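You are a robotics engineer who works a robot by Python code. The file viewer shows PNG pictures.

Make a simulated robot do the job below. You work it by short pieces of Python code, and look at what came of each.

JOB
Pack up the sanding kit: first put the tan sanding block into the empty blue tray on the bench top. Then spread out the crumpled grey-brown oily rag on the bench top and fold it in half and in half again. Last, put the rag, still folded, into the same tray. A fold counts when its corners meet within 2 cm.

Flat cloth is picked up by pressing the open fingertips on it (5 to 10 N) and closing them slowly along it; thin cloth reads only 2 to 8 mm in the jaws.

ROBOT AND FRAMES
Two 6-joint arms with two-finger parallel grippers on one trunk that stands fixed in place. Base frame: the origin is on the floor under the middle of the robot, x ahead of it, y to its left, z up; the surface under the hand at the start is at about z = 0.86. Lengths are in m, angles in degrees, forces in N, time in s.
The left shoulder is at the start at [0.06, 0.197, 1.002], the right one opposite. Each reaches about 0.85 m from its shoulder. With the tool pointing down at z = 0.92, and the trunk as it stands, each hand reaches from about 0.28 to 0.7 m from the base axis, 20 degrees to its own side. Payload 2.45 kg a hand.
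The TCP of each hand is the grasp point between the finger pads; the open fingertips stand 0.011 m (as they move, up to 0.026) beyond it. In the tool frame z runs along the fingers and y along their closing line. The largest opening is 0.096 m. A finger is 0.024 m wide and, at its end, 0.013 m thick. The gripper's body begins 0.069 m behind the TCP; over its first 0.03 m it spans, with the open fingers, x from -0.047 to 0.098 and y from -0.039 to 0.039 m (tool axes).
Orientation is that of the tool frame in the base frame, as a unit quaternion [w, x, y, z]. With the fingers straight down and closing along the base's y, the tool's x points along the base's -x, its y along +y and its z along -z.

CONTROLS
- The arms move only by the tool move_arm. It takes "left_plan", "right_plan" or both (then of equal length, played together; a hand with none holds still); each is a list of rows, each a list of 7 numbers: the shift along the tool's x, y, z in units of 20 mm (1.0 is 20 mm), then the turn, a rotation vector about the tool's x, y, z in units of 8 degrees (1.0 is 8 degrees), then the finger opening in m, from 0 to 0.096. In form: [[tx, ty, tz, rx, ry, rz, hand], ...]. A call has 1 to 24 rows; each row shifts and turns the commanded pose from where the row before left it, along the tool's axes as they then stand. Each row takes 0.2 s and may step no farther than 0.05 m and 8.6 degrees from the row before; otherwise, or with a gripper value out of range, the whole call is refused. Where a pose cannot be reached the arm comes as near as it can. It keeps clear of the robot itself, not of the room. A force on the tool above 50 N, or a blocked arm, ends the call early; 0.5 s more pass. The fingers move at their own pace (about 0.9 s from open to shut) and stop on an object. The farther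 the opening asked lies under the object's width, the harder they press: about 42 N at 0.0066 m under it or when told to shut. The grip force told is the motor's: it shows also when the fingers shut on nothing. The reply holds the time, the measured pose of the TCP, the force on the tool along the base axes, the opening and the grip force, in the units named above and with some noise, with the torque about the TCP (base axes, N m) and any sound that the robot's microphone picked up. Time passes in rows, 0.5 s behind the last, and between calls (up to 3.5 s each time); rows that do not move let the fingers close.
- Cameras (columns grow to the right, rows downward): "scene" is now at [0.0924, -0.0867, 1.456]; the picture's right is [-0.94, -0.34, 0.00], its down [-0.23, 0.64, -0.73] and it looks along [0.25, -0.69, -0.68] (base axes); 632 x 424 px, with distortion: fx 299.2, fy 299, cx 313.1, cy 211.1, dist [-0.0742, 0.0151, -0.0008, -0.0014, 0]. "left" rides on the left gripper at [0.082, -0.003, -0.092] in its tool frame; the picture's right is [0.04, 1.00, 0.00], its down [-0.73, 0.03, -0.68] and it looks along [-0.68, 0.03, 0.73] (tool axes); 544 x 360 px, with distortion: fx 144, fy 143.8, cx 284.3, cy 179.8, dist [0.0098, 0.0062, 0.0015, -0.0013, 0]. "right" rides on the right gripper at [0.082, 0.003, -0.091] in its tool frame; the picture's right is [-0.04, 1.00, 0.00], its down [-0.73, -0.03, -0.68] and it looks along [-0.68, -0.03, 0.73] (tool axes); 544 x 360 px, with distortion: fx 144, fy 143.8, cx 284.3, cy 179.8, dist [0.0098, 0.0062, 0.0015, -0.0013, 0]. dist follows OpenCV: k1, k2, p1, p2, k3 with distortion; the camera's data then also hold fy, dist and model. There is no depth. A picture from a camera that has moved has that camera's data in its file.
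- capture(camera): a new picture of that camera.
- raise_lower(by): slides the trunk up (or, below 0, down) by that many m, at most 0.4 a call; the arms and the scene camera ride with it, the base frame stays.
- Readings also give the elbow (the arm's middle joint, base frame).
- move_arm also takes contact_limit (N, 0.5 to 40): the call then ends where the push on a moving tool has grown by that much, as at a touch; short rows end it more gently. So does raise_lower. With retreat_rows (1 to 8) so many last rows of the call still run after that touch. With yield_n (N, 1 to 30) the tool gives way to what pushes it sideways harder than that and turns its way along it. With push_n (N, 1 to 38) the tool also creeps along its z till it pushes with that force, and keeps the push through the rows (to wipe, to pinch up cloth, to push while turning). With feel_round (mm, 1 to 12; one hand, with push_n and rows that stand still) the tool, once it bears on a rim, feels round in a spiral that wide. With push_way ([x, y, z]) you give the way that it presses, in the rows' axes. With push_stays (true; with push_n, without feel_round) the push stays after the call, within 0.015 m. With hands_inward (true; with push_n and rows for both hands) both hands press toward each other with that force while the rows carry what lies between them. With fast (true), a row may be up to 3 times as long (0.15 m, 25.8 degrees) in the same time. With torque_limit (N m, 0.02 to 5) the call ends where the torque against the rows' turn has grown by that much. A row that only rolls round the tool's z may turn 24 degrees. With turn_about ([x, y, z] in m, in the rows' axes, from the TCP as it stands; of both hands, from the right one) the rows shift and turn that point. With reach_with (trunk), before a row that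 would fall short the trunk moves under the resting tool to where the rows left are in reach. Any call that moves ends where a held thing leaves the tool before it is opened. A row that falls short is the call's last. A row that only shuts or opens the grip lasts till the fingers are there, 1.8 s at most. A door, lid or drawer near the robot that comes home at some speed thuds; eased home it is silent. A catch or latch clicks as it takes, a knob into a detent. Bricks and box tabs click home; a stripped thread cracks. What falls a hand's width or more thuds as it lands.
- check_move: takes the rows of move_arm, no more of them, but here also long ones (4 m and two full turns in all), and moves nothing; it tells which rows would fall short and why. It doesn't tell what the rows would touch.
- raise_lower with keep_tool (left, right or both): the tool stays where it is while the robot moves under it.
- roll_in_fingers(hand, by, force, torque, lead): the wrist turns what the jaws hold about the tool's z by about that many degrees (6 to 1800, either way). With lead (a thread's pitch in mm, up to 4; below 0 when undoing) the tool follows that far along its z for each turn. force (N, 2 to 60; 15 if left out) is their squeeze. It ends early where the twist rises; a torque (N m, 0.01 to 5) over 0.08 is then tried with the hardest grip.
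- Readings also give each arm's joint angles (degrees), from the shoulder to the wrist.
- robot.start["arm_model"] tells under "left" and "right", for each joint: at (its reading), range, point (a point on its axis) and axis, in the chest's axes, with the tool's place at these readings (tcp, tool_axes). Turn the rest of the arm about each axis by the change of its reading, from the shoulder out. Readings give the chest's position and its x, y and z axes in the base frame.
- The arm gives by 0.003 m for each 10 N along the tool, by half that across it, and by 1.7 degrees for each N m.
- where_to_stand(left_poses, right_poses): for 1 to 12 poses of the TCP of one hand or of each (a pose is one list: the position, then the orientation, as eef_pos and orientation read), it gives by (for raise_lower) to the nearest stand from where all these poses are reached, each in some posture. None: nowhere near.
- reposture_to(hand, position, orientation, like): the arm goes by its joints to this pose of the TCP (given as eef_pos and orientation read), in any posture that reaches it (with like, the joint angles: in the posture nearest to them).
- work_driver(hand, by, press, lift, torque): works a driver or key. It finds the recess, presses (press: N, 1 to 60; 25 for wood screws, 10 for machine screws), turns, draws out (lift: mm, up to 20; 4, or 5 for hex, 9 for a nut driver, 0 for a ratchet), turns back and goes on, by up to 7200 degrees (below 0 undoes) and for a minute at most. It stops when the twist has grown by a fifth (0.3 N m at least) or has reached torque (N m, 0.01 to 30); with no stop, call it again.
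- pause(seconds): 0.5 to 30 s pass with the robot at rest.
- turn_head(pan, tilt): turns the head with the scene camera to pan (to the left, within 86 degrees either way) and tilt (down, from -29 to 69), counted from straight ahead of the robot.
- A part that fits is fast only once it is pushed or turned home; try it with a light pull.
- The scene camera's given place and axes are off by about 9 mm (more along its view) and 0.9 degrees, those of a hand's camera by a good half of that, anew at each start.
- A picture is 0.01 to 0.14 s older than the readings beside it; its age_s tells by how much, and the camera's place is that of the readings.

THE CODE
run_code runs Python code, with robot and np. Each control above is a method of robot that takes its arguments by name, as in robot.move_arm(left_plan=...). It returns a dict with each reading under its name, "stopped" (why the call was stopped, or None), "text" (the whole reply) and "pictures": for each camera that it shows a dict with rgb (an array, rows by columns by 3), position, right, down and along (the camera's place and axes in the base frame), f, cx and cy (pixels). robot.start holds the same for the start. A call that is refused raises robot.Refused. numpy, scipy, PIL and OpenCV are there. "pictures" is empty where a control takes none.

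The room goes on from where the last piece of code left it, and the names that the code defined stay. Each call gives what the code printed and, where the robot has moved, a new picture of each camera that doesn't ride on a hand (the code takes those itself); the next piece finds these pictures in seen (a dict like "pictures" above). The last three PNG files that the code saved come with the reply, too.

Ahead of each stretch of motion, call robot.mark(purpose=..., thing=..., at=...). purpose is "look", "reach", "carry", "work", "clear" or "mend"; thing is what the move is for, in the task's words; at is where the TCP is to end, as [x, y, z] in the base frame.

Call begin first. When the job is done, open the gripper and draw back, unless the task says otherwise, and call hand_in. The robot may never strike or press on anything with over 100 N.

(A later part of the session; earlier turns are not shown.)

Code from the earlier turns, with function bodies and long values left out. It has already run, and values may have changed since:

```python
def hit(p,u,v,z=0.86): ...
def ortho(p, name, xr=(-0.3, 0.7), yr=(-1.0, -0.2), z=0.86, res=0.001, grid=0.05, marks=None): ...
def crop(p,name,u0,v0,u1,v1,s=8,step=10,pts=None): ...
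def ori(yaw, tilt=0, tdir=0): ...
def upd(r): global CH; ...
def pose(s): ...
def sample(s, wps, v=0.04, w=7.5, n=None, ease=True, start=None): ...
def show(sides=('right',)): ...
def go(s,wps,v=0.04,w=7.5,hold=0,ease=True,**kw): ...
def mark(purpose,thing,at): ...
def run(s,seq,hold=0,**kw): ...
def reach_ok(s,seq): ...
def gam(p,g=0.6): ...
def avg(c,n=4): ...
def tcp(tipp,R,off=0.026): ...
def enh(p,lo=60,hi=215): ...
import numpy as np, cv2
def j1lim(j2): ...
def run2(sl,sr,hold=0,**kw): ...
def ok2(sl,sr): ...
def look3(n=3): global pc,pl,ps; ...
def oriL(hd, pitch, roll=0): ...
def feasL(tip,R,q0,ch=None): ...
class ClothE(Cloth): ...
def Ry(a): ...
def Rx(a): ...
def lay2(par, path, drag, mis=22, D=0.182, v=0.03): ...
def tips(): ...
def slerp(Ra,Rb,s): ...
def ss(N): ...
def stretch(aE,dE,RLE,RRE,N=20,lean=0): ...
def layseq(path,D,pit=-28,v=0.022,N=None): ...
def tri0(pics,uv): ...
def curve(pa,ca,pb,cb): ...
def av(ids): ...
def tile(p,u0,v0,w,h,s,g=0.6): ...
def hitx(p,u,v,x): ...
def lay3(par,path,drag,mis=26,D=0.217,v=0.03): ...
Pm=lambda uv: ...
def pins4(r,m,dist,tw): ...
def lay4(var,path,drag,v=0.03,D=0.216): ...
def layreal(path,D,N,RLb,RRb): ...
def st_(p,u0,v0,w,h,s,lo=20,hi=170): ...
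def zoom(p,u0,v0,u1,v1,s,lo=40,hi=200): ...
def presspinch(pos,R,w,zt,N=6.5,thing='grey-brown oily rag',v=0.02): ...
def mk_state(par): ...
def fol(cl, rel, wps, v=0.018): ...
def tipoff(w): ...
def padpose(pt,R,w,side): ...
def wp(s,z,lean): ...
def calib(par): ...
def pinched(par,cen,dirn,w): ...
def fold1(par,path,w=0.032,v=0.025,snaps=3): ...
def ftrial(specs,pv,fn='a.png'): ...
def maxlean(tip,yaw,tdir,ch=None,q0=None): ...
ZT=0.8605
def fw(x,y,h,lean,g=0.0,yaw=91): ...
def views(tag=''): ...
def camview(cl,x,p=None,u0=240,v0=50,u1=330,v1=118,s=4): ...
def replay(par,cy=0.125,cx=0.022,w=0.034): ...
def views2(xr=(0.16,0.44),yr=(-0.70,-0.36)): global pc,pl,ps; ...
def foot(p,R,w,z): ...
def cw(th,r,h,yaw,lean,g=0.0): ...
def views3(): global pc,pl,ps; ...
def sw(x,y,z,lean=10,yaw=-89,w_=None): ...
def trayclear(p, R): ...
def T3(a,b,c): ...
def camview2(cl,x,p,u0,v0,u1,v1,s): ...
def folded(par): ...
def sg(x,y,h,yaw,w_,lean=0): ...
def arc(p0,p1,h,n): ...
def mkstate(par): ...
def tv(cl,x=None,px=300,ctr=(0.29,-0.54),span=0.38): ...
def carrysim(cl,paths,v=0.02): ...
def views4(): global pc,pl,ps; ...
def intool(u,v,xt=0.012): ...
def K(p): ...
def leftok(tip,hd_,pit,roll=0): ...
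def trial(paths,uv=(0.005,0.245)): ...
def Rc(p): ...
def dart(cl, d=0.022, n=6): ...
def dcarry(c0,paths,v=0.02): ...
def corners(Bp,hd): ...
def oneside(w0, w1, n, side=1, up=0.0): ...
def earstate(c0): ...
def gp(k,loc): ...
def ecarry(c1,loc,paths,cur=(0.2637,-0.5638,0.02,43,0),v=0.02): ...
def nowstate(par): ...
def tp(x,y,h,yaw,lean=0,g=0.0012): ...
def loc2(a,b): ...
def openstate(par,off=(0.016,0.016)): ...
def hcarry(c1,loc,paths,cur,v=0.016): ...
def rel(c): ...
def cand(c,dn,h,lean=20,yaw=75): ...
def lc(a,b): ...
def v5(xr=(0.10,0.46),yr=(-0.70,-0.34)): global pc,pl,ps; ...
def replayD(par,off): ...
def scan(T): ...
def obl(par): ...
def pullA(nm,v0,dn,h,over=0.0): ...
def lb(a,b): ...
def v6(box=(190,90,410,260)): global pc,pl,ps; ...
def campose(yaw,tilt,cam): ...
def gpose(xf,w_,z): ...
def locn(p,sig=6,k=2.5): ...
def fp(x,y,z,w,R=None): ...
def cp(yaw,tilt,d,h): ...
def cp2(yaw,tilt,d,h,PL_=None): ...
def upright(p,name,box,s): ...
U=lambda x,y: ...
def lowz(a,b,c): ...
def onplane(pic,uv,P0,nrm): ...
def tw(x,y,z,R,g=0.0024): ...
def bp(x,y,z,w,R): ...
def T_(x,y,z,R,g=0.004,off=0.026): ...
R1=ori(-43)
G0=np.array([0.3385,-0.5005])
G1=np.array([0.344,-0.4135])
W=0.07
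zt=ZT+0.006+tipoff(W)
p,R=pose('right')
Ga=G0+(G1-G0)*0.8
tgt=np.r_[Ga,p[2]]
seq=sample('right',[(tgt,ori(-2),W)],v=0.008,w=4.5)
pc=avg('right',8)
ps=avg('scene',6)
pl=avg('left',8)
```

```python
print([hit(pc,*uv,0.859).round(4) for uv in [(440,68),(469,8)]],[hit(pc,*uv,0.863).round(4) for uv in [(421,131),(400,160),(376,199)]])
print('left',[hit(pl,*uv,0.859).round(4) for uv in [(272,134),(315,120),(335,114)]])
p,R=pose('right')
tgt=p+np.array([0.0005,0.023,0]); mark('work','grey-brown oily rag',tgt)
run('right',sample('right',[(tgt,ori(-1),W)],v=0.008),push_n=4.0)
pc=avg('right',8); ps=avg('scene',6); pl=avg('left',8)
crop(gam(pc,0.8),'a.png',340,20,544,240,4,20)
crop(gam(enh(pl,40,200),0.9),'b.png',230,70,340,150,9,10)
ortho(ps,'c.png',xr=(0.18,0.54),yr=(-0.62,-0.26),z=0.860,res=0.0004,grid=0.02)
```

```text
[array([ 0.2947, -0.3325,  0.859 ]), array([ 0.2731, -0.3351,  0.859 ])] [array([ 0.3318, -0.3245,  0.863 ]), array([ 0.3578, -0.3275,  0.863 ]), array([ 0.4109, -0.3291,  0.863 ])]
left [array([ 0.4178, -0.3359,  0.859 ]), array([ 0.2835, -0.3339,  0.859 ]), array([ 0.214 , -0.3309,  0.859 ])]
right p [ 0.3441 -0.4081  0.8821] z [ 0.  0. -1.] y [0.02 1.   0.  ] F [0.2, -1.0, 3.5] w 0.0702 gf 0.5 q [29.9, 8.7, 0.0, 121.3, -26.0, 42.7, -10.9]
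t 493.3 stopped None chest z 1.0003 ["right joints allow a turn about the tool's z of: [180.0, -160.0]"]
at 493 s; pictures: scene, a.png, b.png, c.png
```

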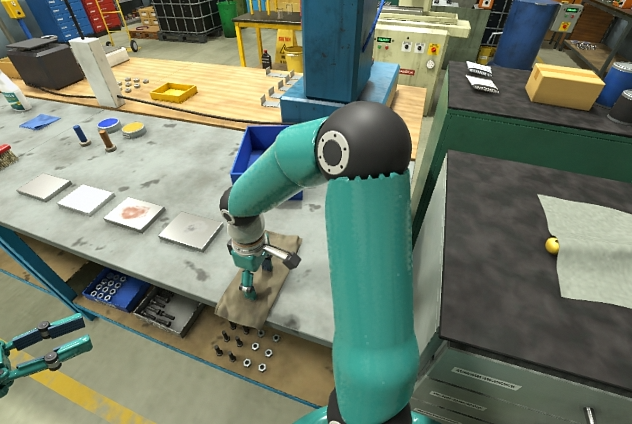

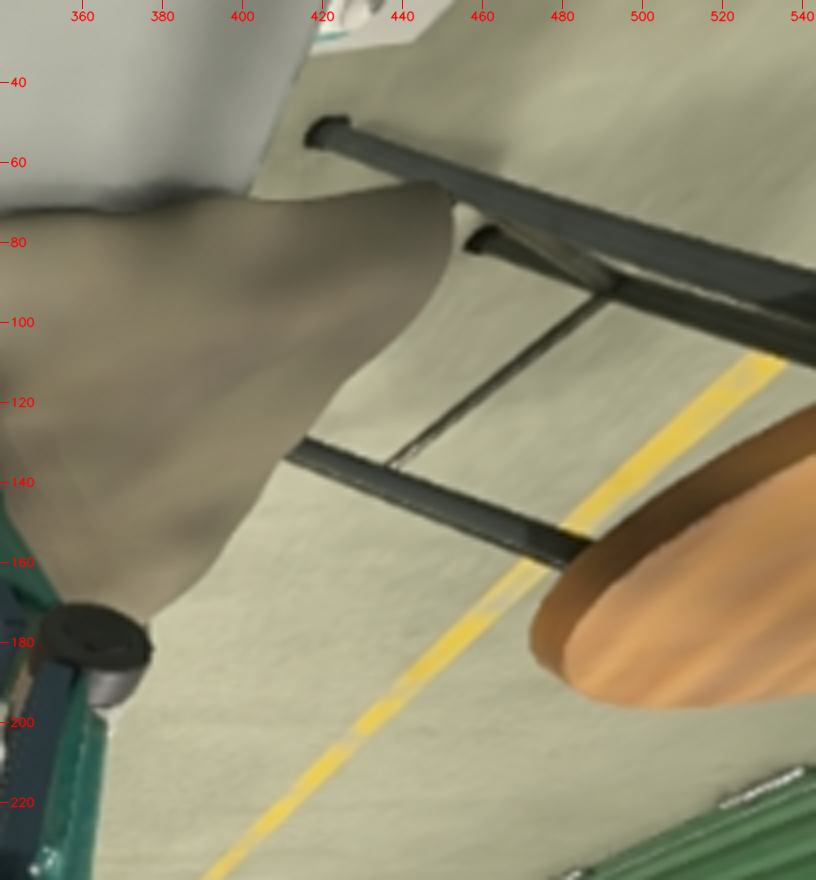

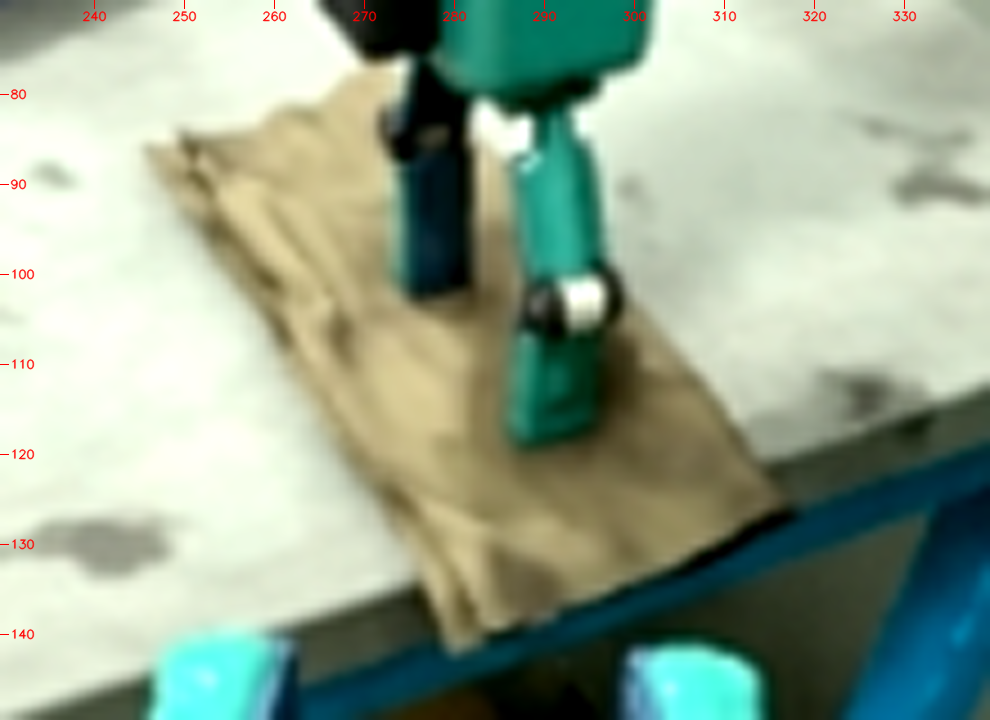

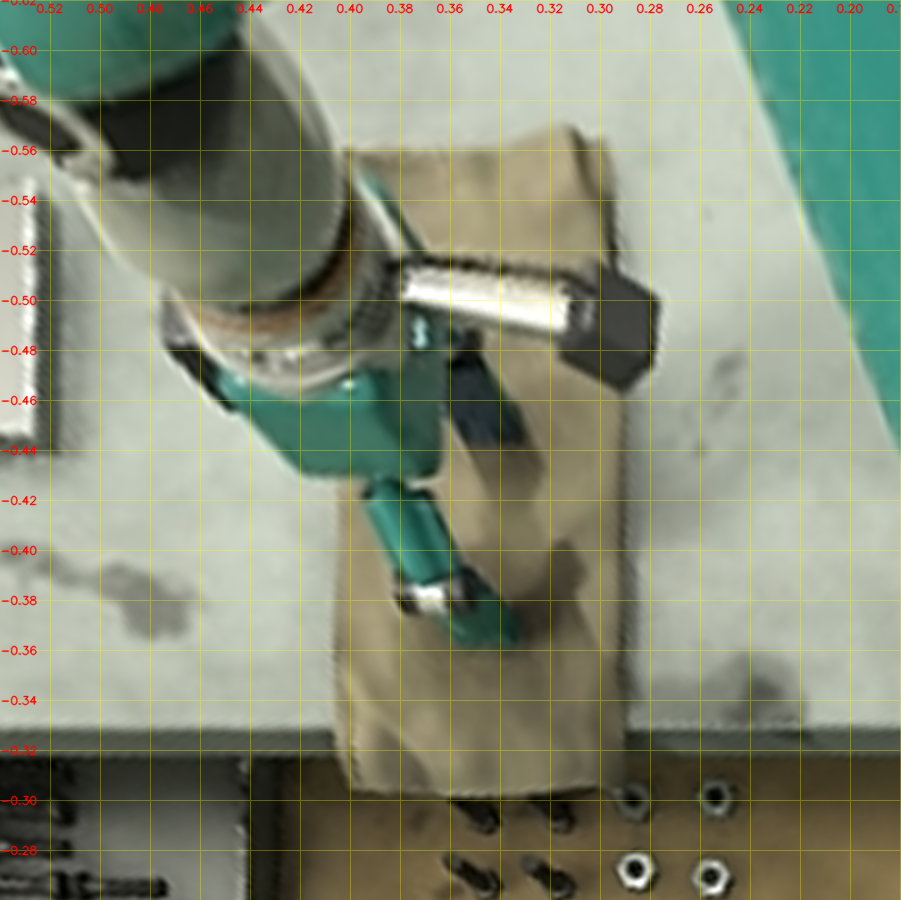

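```python
XS=0.352; RS=ori(-1,50,-91); CS=np.array([XS,-0.324,0.862]); W=0.05
def TT(X,R,g): return (np.array(X)-R[:,2]*tipoff(g),R,g)
p,R=pose('right')
wps=[(p+np.array([0,0.003,0.018]),ori(-1,2,-91),0.068),TT([0.349,-0.345,0.925],ori(-1,22,-91),0.056),TT([XS,-0.292,0.905],ori(-1,44,-91),W),TT(CS-RS[:,2]*0.025,RS,W)]
seq=sample('right',wps,v=0.025)
def corners(a,b,c): return np.array([a+b@np.array([0,sy*(c/2+t),tipoff(c)]) for sy in (-1,1) for t in (0,0.013)])
for s_ in seq: 
    cc=corners(*s_); k=cc[:,2].argmin(); print(cc[k,1:].round(3),end=' ')
mark('reach','grey-brown oily rag',TT(CS,RS,W)[0])
if reach_ok('right',seq): run('right',seq)
pc=avg('right',8); ps=avg('scene',6); pl=avg('left',8)
crop(gam(pc,0.8),'a.png',120,30,400,230,4,20)
crop(gam(enh(pl,40,200),0.9),'b.png',230,70,360,160,8,10)
ortho(ps,'c.png',xr=(0.18,0.54),yr=(-0.62,-0.26),z=0.860,res=0.0004,grid=0.02)
```

```text
[-0.359  0.875] [-0.353  0.889] [-0.337  0.902] [-0.318  0.909] [-0.301  0.908] [-0.281  0.9  ] [-0.266  0.888] [-0.266  0.874] [-0.275  0.857] [-0.28   0.849] right p [ 0.3523 -0.2861  0.8917] z [-0.01 -0.76 -0.65] y [ 0.01  0.65 -0.76] F [0.8, -0.9, -0.2] w 0.0503 gf 0.1 q [-16.4, 29.9, 0.0, 135.1, -68.2, 74.6, 75.6]
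t 496.1 stopped None chest z 1.0003 ["right joints allow a turn about the tool's z of: [90.0, -240.0]"]
at 496 s; pictures: scene, a.png, b.png, c.png
```

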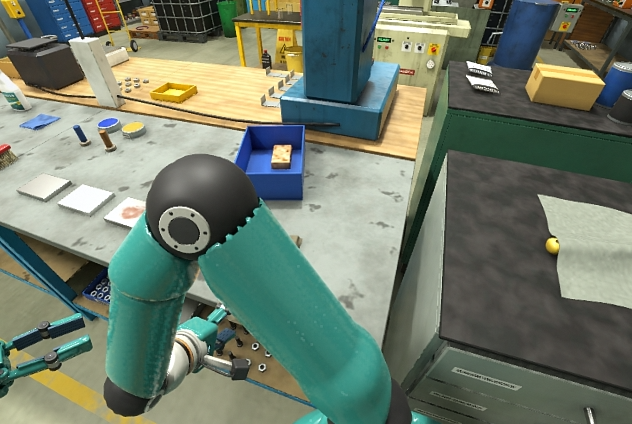

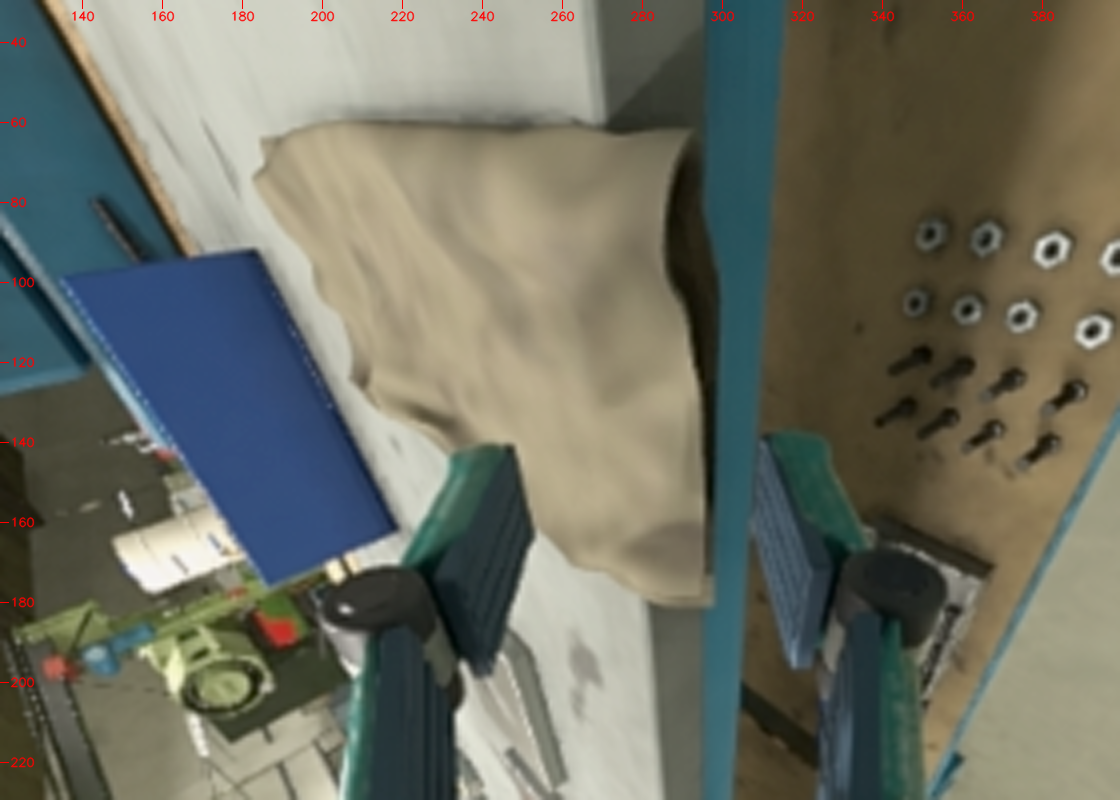

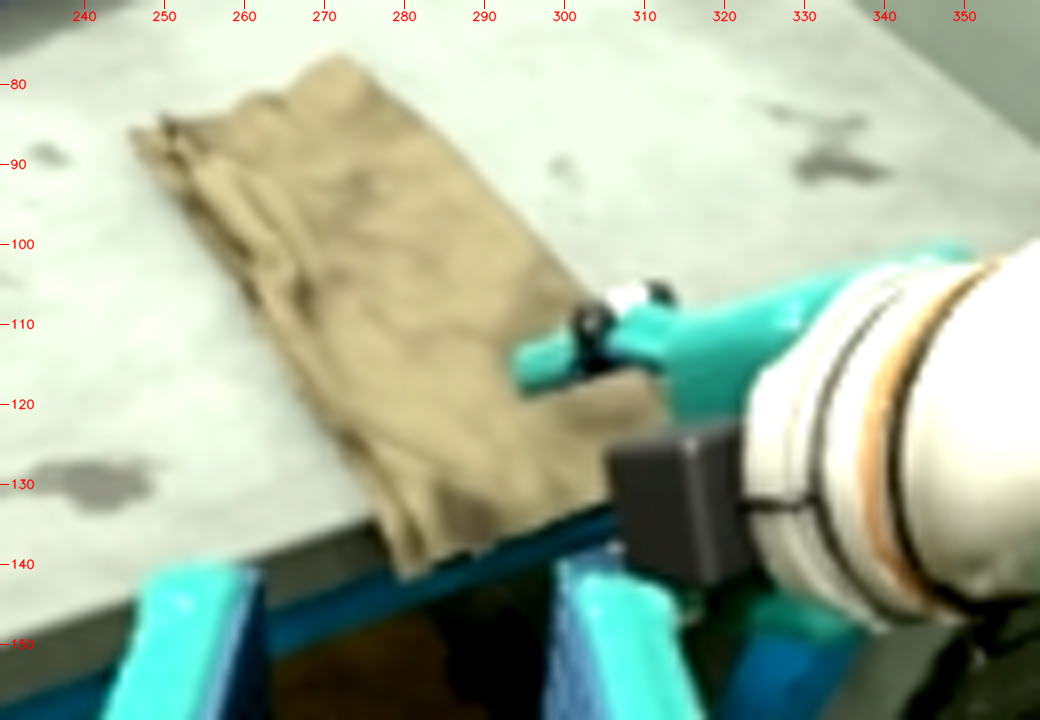

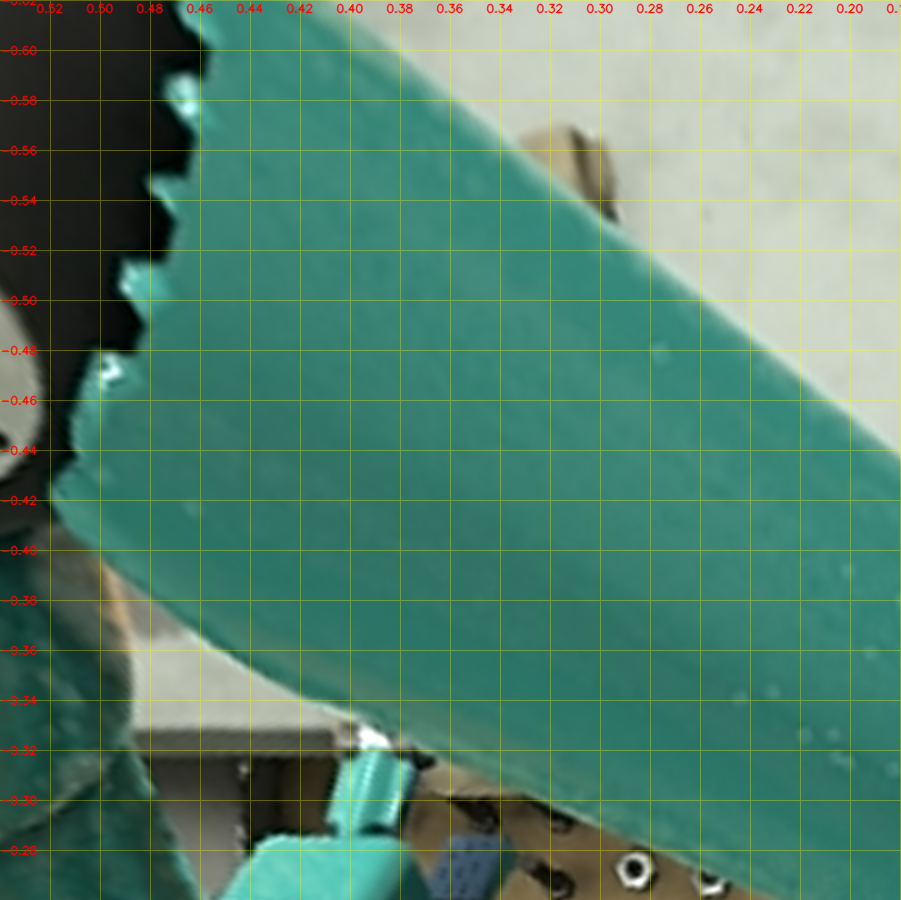

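```python
print([onplane(pc,uv,np.array([0,-0.305,0]),np.array([0,1.,0])).round(4) for uv in [(294,140),(298,140),(294.5,178),(297.5,181),(292,62)]])
print([hit(pc,*uv,0.859).round(4) for uv in [(268,40),(282,190),(284,220)]])
wps=[TT(CS-RS[:,2]*0.008,RS,0.046),TT(CS,RS,0.036)]
seq=sample('right',wps,v=0.008)
for i,w_ in enumerate((0.026,0.016,0.009,0.004)): seq.append(TT(CS+np.array([0,0,0.0012*(i+1)]),RS,w_))
mark('reach','grey-brown oily rag',seq[-1][0])
if reach_ok('right',seq): run('right',seq)
pc=avg('right',8); pl=avg('left',8)
crop(gam(pc,0.8),'a.png',160,30,400,230,4,20)
crop(gam(enh(pl,40,200),0.9),'b.png',230,70,360,160,8,10)
```

```text
[array([ 0.3472, -0.305 ,  0.8592]), array([ 0.349, -0.305,  0.854]), array([ 0.3931, -0.305 ,  0.8586]), array([ 0.4007, -0.305 ,  0.8537]), array([ 0.2928, -0.305 ,  0.8607])]
[array([ 0.2814, -0.3308,  0.859 ]), array([ 0.4303, -0.3294,  0.859 ]), array([ 0.5062, -0.3309,  0.859 ])]
right p [ 0.3522 -0.3055  0.8837] z [-0.02 -0.77 -0.64] y [ 0.01  0.64 -0.77] F [-1.0, 0.3, 0.2] w 0.0021 gf 4.4 q [-12.7, 30.5, 0.0, 135.7, -72.0, 74.2, 76.1]
t 498.2 stopped None chest z 1.0003 ["right joints allow a turn about the tool's z of: [90.0, -240.0]"]
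at 498 s; pictures: scene, a.png, b.png
```

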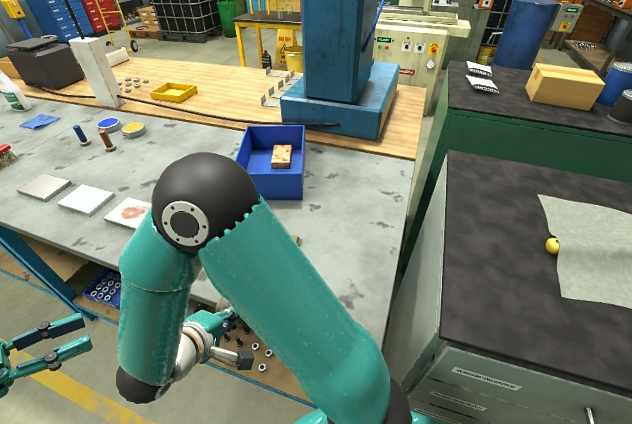

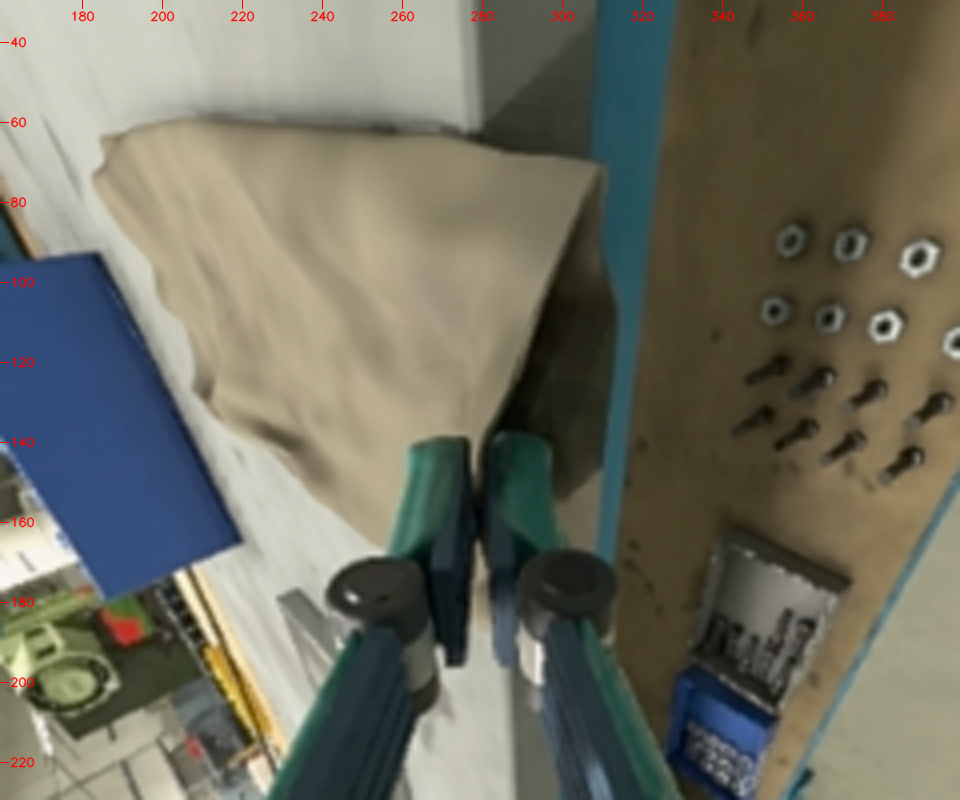

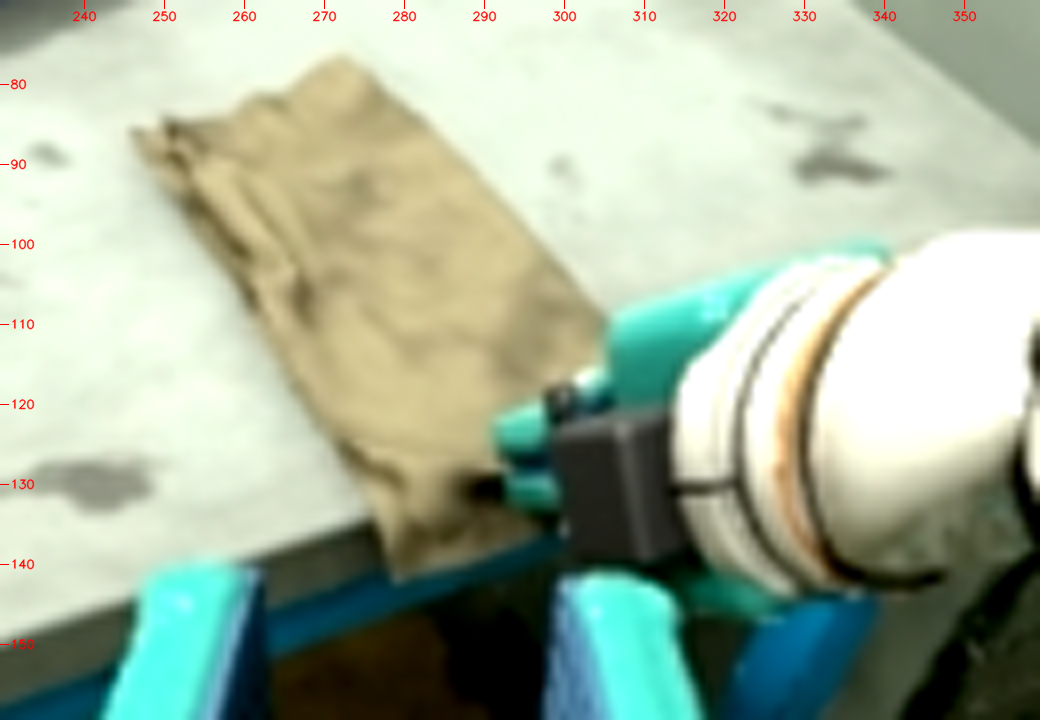

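```python
RS2=ori(-1,62,-91); Rm=ori(-1,56,-91)
def lp(y,z,w,R): return (padpose([XS,y,z],R,w,1),R,w)   # lower (+y) pad's edge
p,R=pose('right'); print(p+R[:,2]*0.026)
wps=[lp(-0.318,0.8655,0.014,RS),lp(-0.294,0.863,0.028,Rm),lp(-0.291,0.844,0.046,RS2),lp(-0.305,0.837,0.05,RS2),lp(-0.321,0.840,0.046,RS2)]
seq=sample('right',wps,v=0.012)
for s_ in seq: print((s_[0]+s_[1]@np.array([0,s_[2]/2,tipoff(s_[2])]))[1:].round(3),end=' ')
mark('mend','grey-brown oily rag',seq[-1][0])
if reach_ok('right',seq): run('right',seq)
pc=avg('right',8); pl=avg('left',8)
crop(gam(pc,0.7),'a.png',160,30,400,230,4,20)
crop(gam(enh(pl,40,200),0.9),'b.png',230,70,360,160,8,10)
```

```text
[ 0.35169366 -0.32550233  0.86709728]
[-0.317  0.865] [-0.302  0.864] [-0.294  0.862] [-0.291  0.845] [-0.298  0.839] [-0.309  0.837] [-0.317  0.839] [-0.321  0.84 ] right p [ 0.3512 -0.3097  0.8717] z [-0.01 -0.88 -0.47] y [ 0.01  0.47 -0.88] F [-0.6, 1.1, -0.3] w 0.0457 gf 0.0 q [-13.1, 40.6, 0.0, 135.2, -75.6, 82.8, 86.2]
t 500.4 stopped None chest z 1.0003 ["right joints allow a turn about the tool's z of: [80.0, -250.0]"]
at 500 s; pictures: scene, a.png, b.png
```

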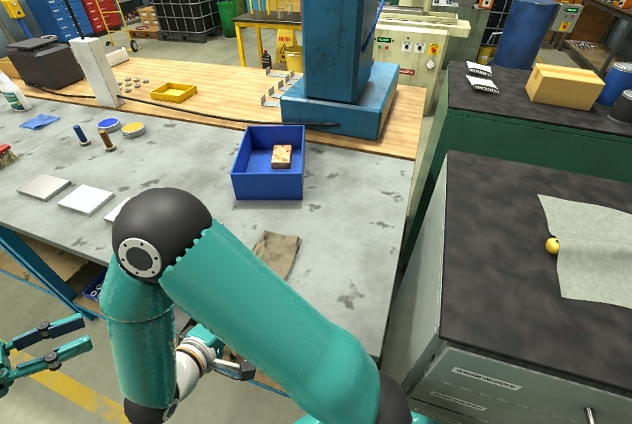

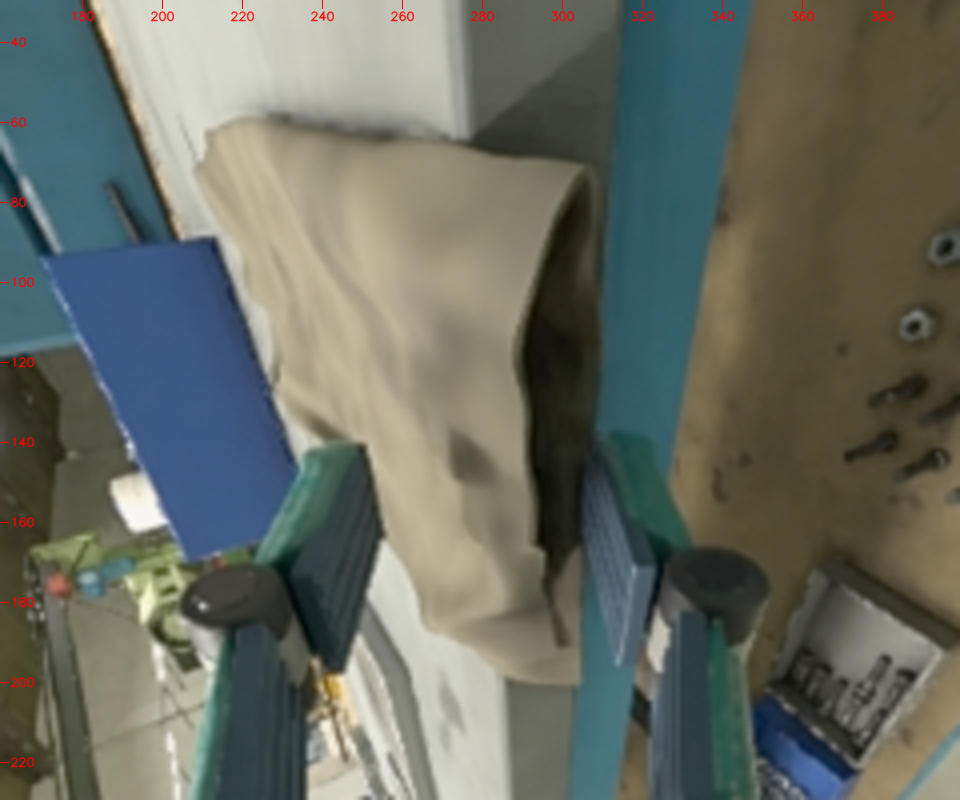

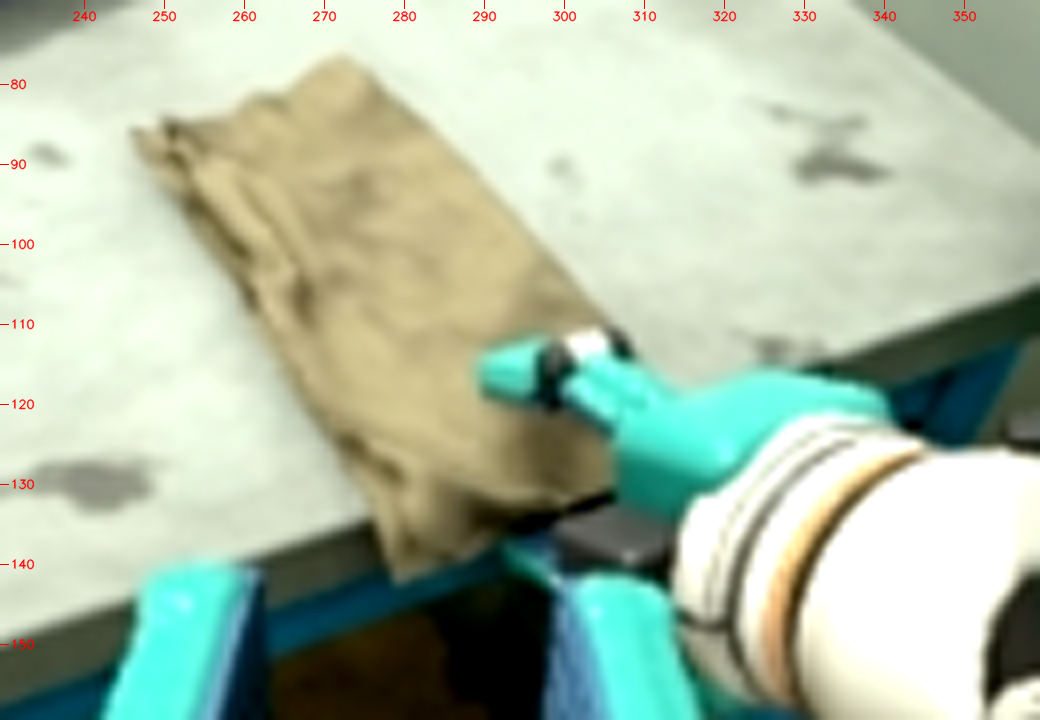

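```python
seq=[lp(-0.3235,0.846,0.040,RS2),lp(-0.3245,0.852,0.031,RS2),lp(-0.3245,0.857,0.021,RS2),lp(-0.3245,0.860,0.012,RS2),lp(-0.324,0.8615,0.0048,RS2)]
mark('reach','grey-brown oily rag',seq[-1][0])
if reach_ok('right',seq): run('right',seq)
pc=avg('right',8); pl=avg('left',8)
crop(gam(pc,0.7),'a.png',180,40,360,220,5,20)
crop(gam(enh(pl,40,200),0.9),'b.png',230,70,360,160,8,10)
```

```text
right p [ 0.3535 -0.3029  0.8745] z [-0.01 -0.88 -0.47] y [ 0.01  0.47 -0.88] F [1.1, 0.1, 0.5] w 0.0045 gf 0.7 q [-14.6, 40.8, 0.0, 134.2, -74.0, 83.5, 85.5]
t 501.7 stopped None chest z 1.0003 ["right joints allow a turn about the tool's z of: [80.0, -250.0]"]
at 502 s; pictures: scene, a.png, b.png
```

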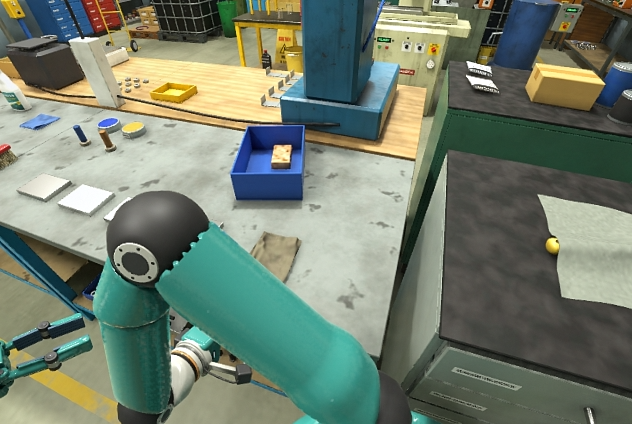

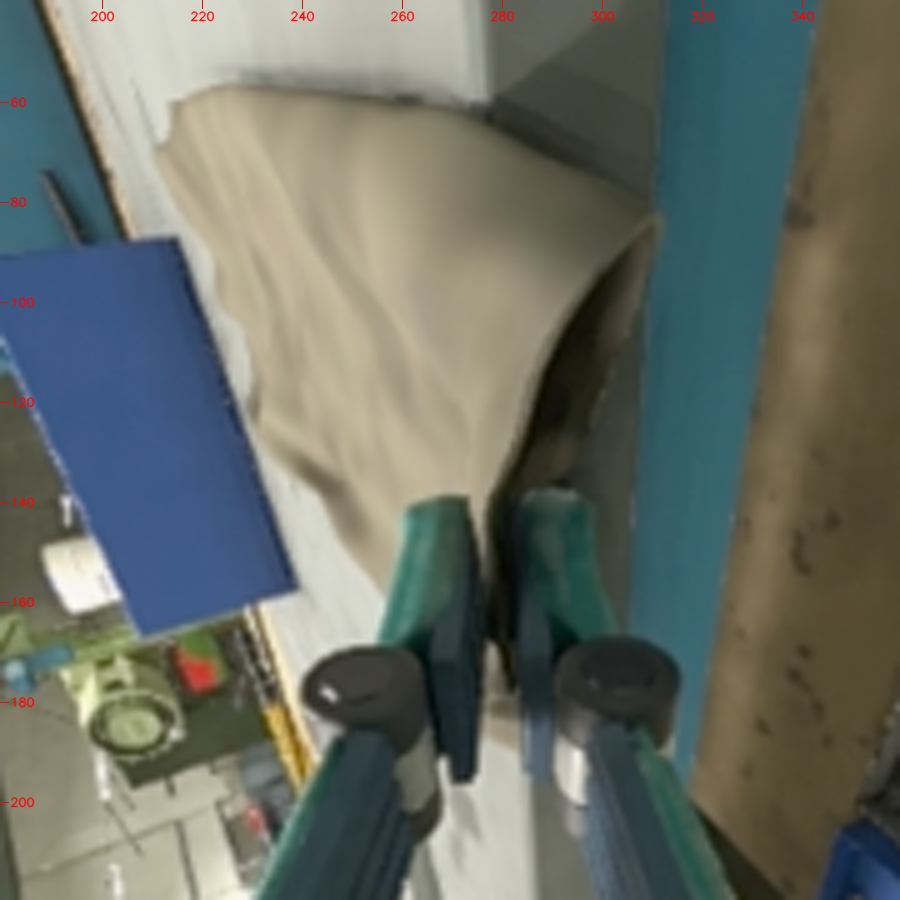

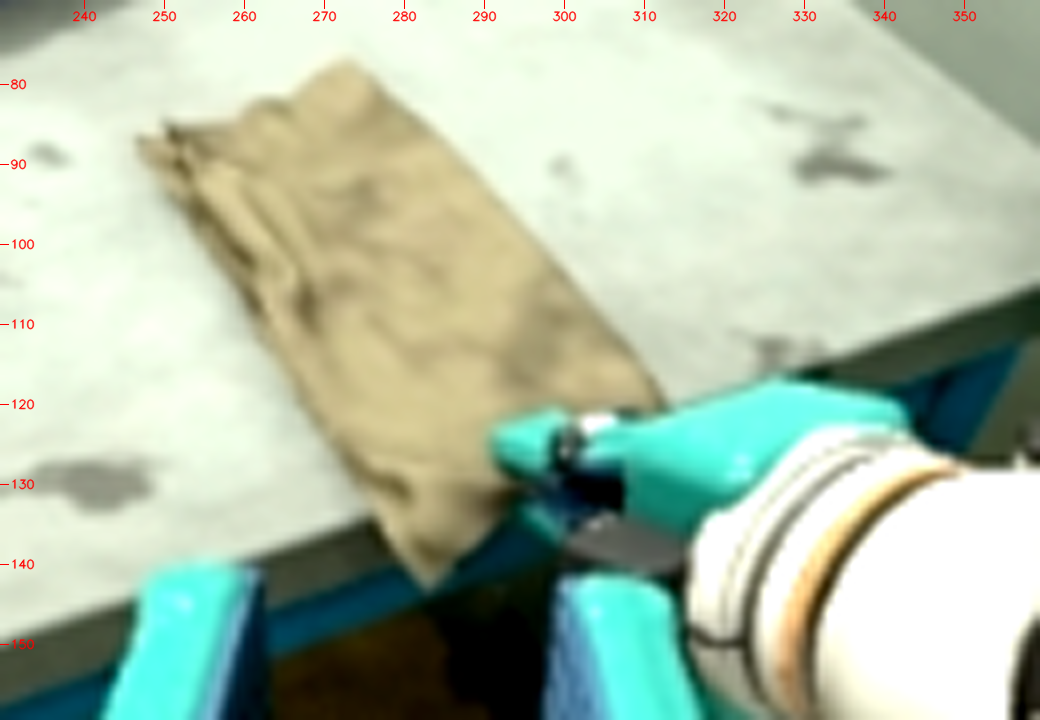

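```python
G=0.0028
seq=[lp(-0.3238,0.8625,G,RS2),lp(-0.3236,0.8637,G,RS2),lp(-0.3234,0.865,G,RS2),lp(-0.3232,0.8662,G,RS2)]
mark('work','grey-brown oily rag',[0.352,-0.31,0.92])
run('right',seq)
pc=avg('right',8); pl=avg('left',8)
crop(gam(pc,0.6),'a.png',230,70,340,200,8,10)
```

```text
right p [ 0.3522 -0.3003  0.8807] z [-0.01 -0.88 -0.47] y [ 0.01  0.47 -0.88] F [-0.1, -0.6, -0.4] w 0.0174 gf 1.4 q [-15.2, 39.8, 0.0, 134.7, -73.5, 83.5, 85.3]
t 503.4 stopped None chest z 1.0003 ["right joints allow a turn about the tool's z of: [80.0, -250.0]"]
at 504 s; pictures: scene, a.png
```

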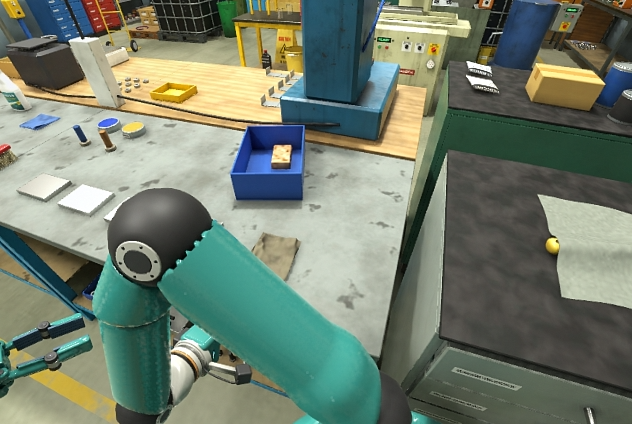

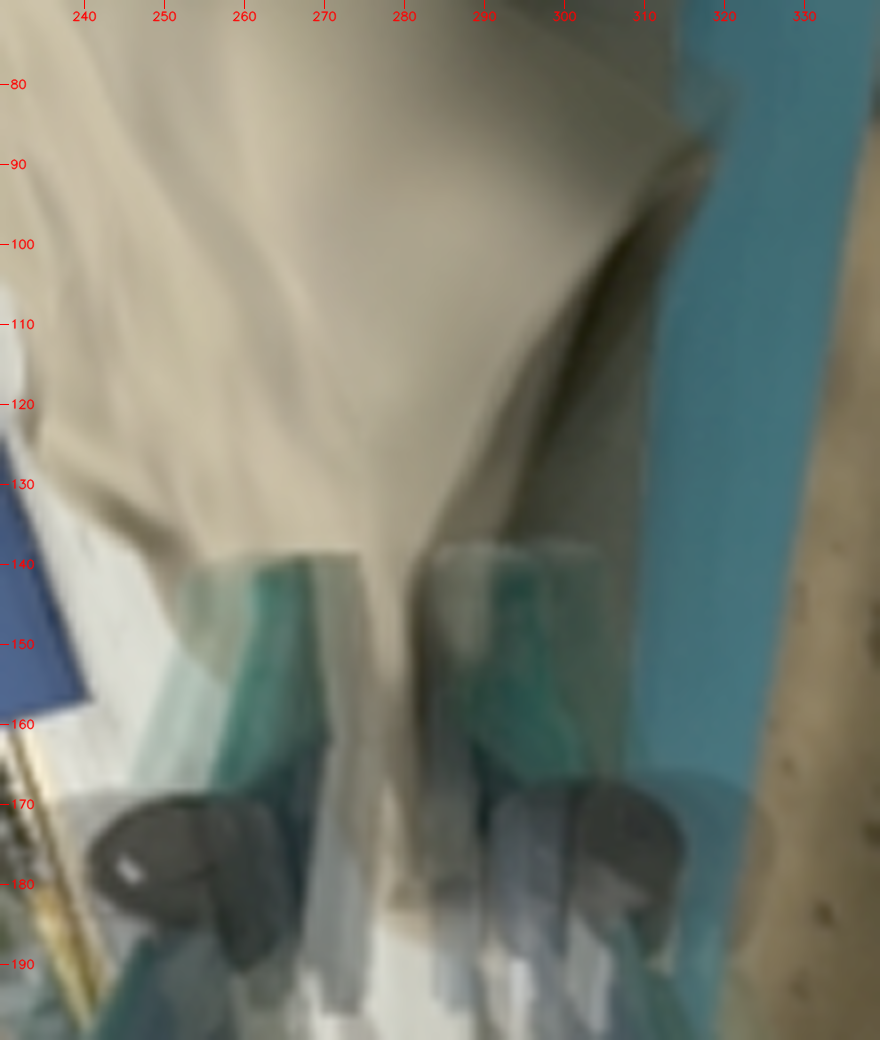

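```python
r=robot.capture(camera='right'); print([k for k in r.keys()]); print(r['text'][:600])
pc=avg('right',8); pl=avg('left',8)
crop(gam(pc,0.6),'a.png',230,70,340,200,8,10)
crop(gam(enh(pl,40,200),0.9),'b.png',230,70,360,160,8,10)
```

```text
['stopped', 'text', 'taken', 'pictures']
taken
at 504 s; pictures: a.png, b.png
```

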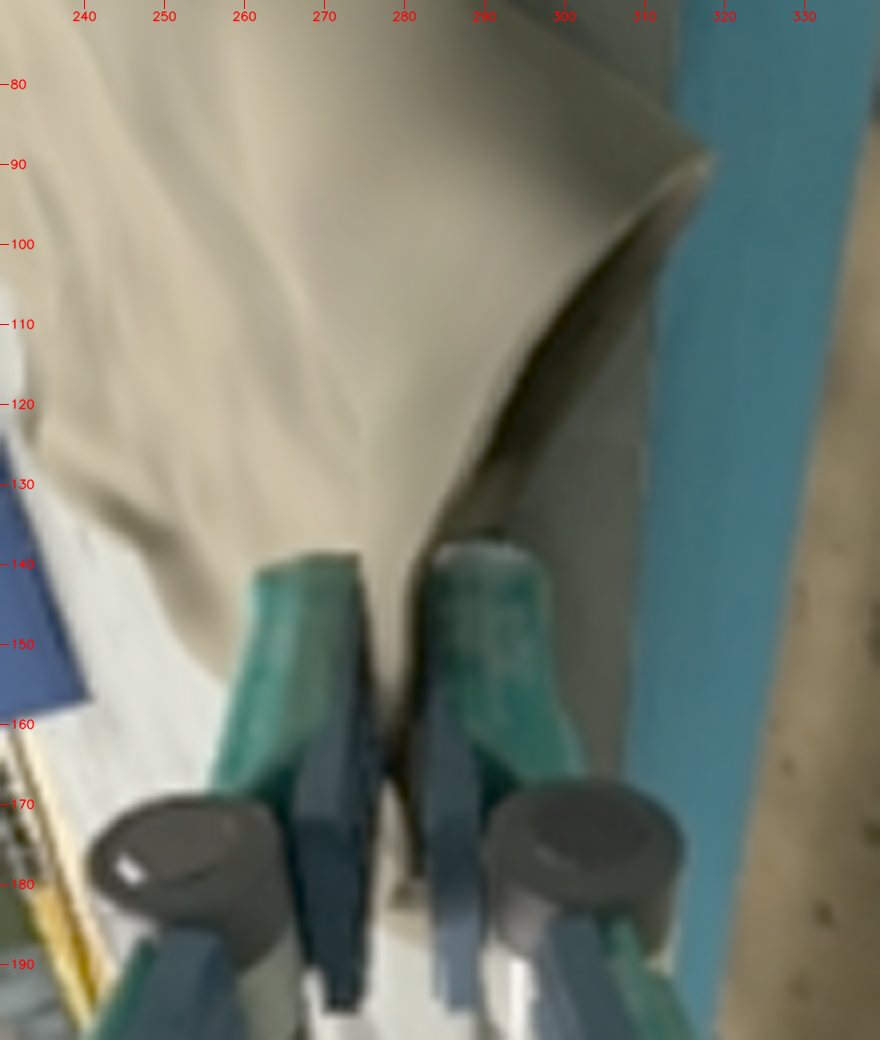

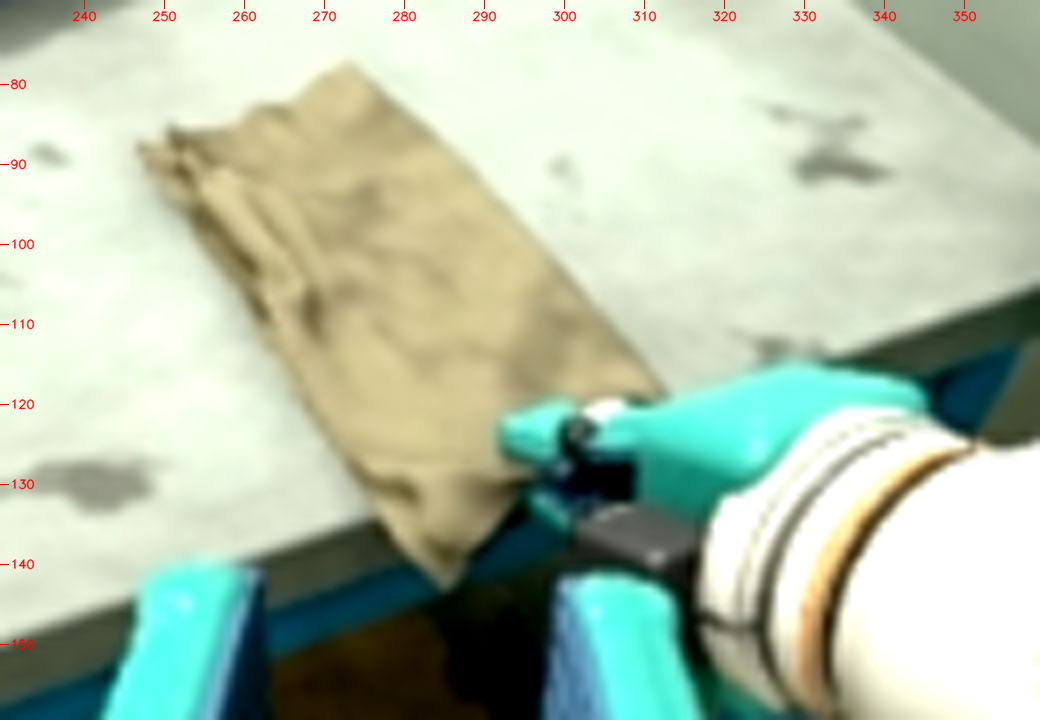

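```python
def fw(y,z,lean,x=None,yaw=-1): 
    R=ori(yaw,abs(lean),yaw-90 if lean>0 else yaw+90); return (tcp([XS if x is None else x,y,z],R),R,G)
wps=[fw(-0.330,0.895,55),fw(-0.355,0.935,40),fw(-0.395,0.967,18),fw(-0.435,0.974,-3)]
mark('work','grey-brown oily rag',fw(-0.541,0.882,-35)[0])
seq=sample('right',wps,v=0.016,w=6)
print(len(seq))
if reach_ok('right',seq): run('right',seq)
pc=avg('right',8); pl=avg('left',8); ps=avg('scene',6)
crop(gam(pc,0.7),'a.png',140,20,400,220,4,20)
crop(gam(enh(pl,40,200),0.9),'b.png',230,50,340,140,9,10)
crop(gam(enh(ps,30,200),0.8),'c.png',215,200,325,320,8,10)
```

```text
15
right p [ 0.3533 -0.3344  0.951 ] z [-0.01 -0.66 -0.75] y [ 0.02  0.75 -0.66] F [-0.1, -0.3, -0.3] w 0.0035 gf 0.0 q [-9.4, 12.2, 0.0, 132.8, -65.3, 72.6, 54.3]
t 505.9 stopped stopped in row 8 (right hand): the held thing left the tool; the commanded pose is now the measured one chest z 1.0 ["right joints allow a turn about the tool's z of: [110.0, -220.0]", 'stopped in row 8 (right hand): the held thing left the tool; the commanded pose is now the measured one']
at 507 s; pictures: scene, a.png, b.png, c.png
```

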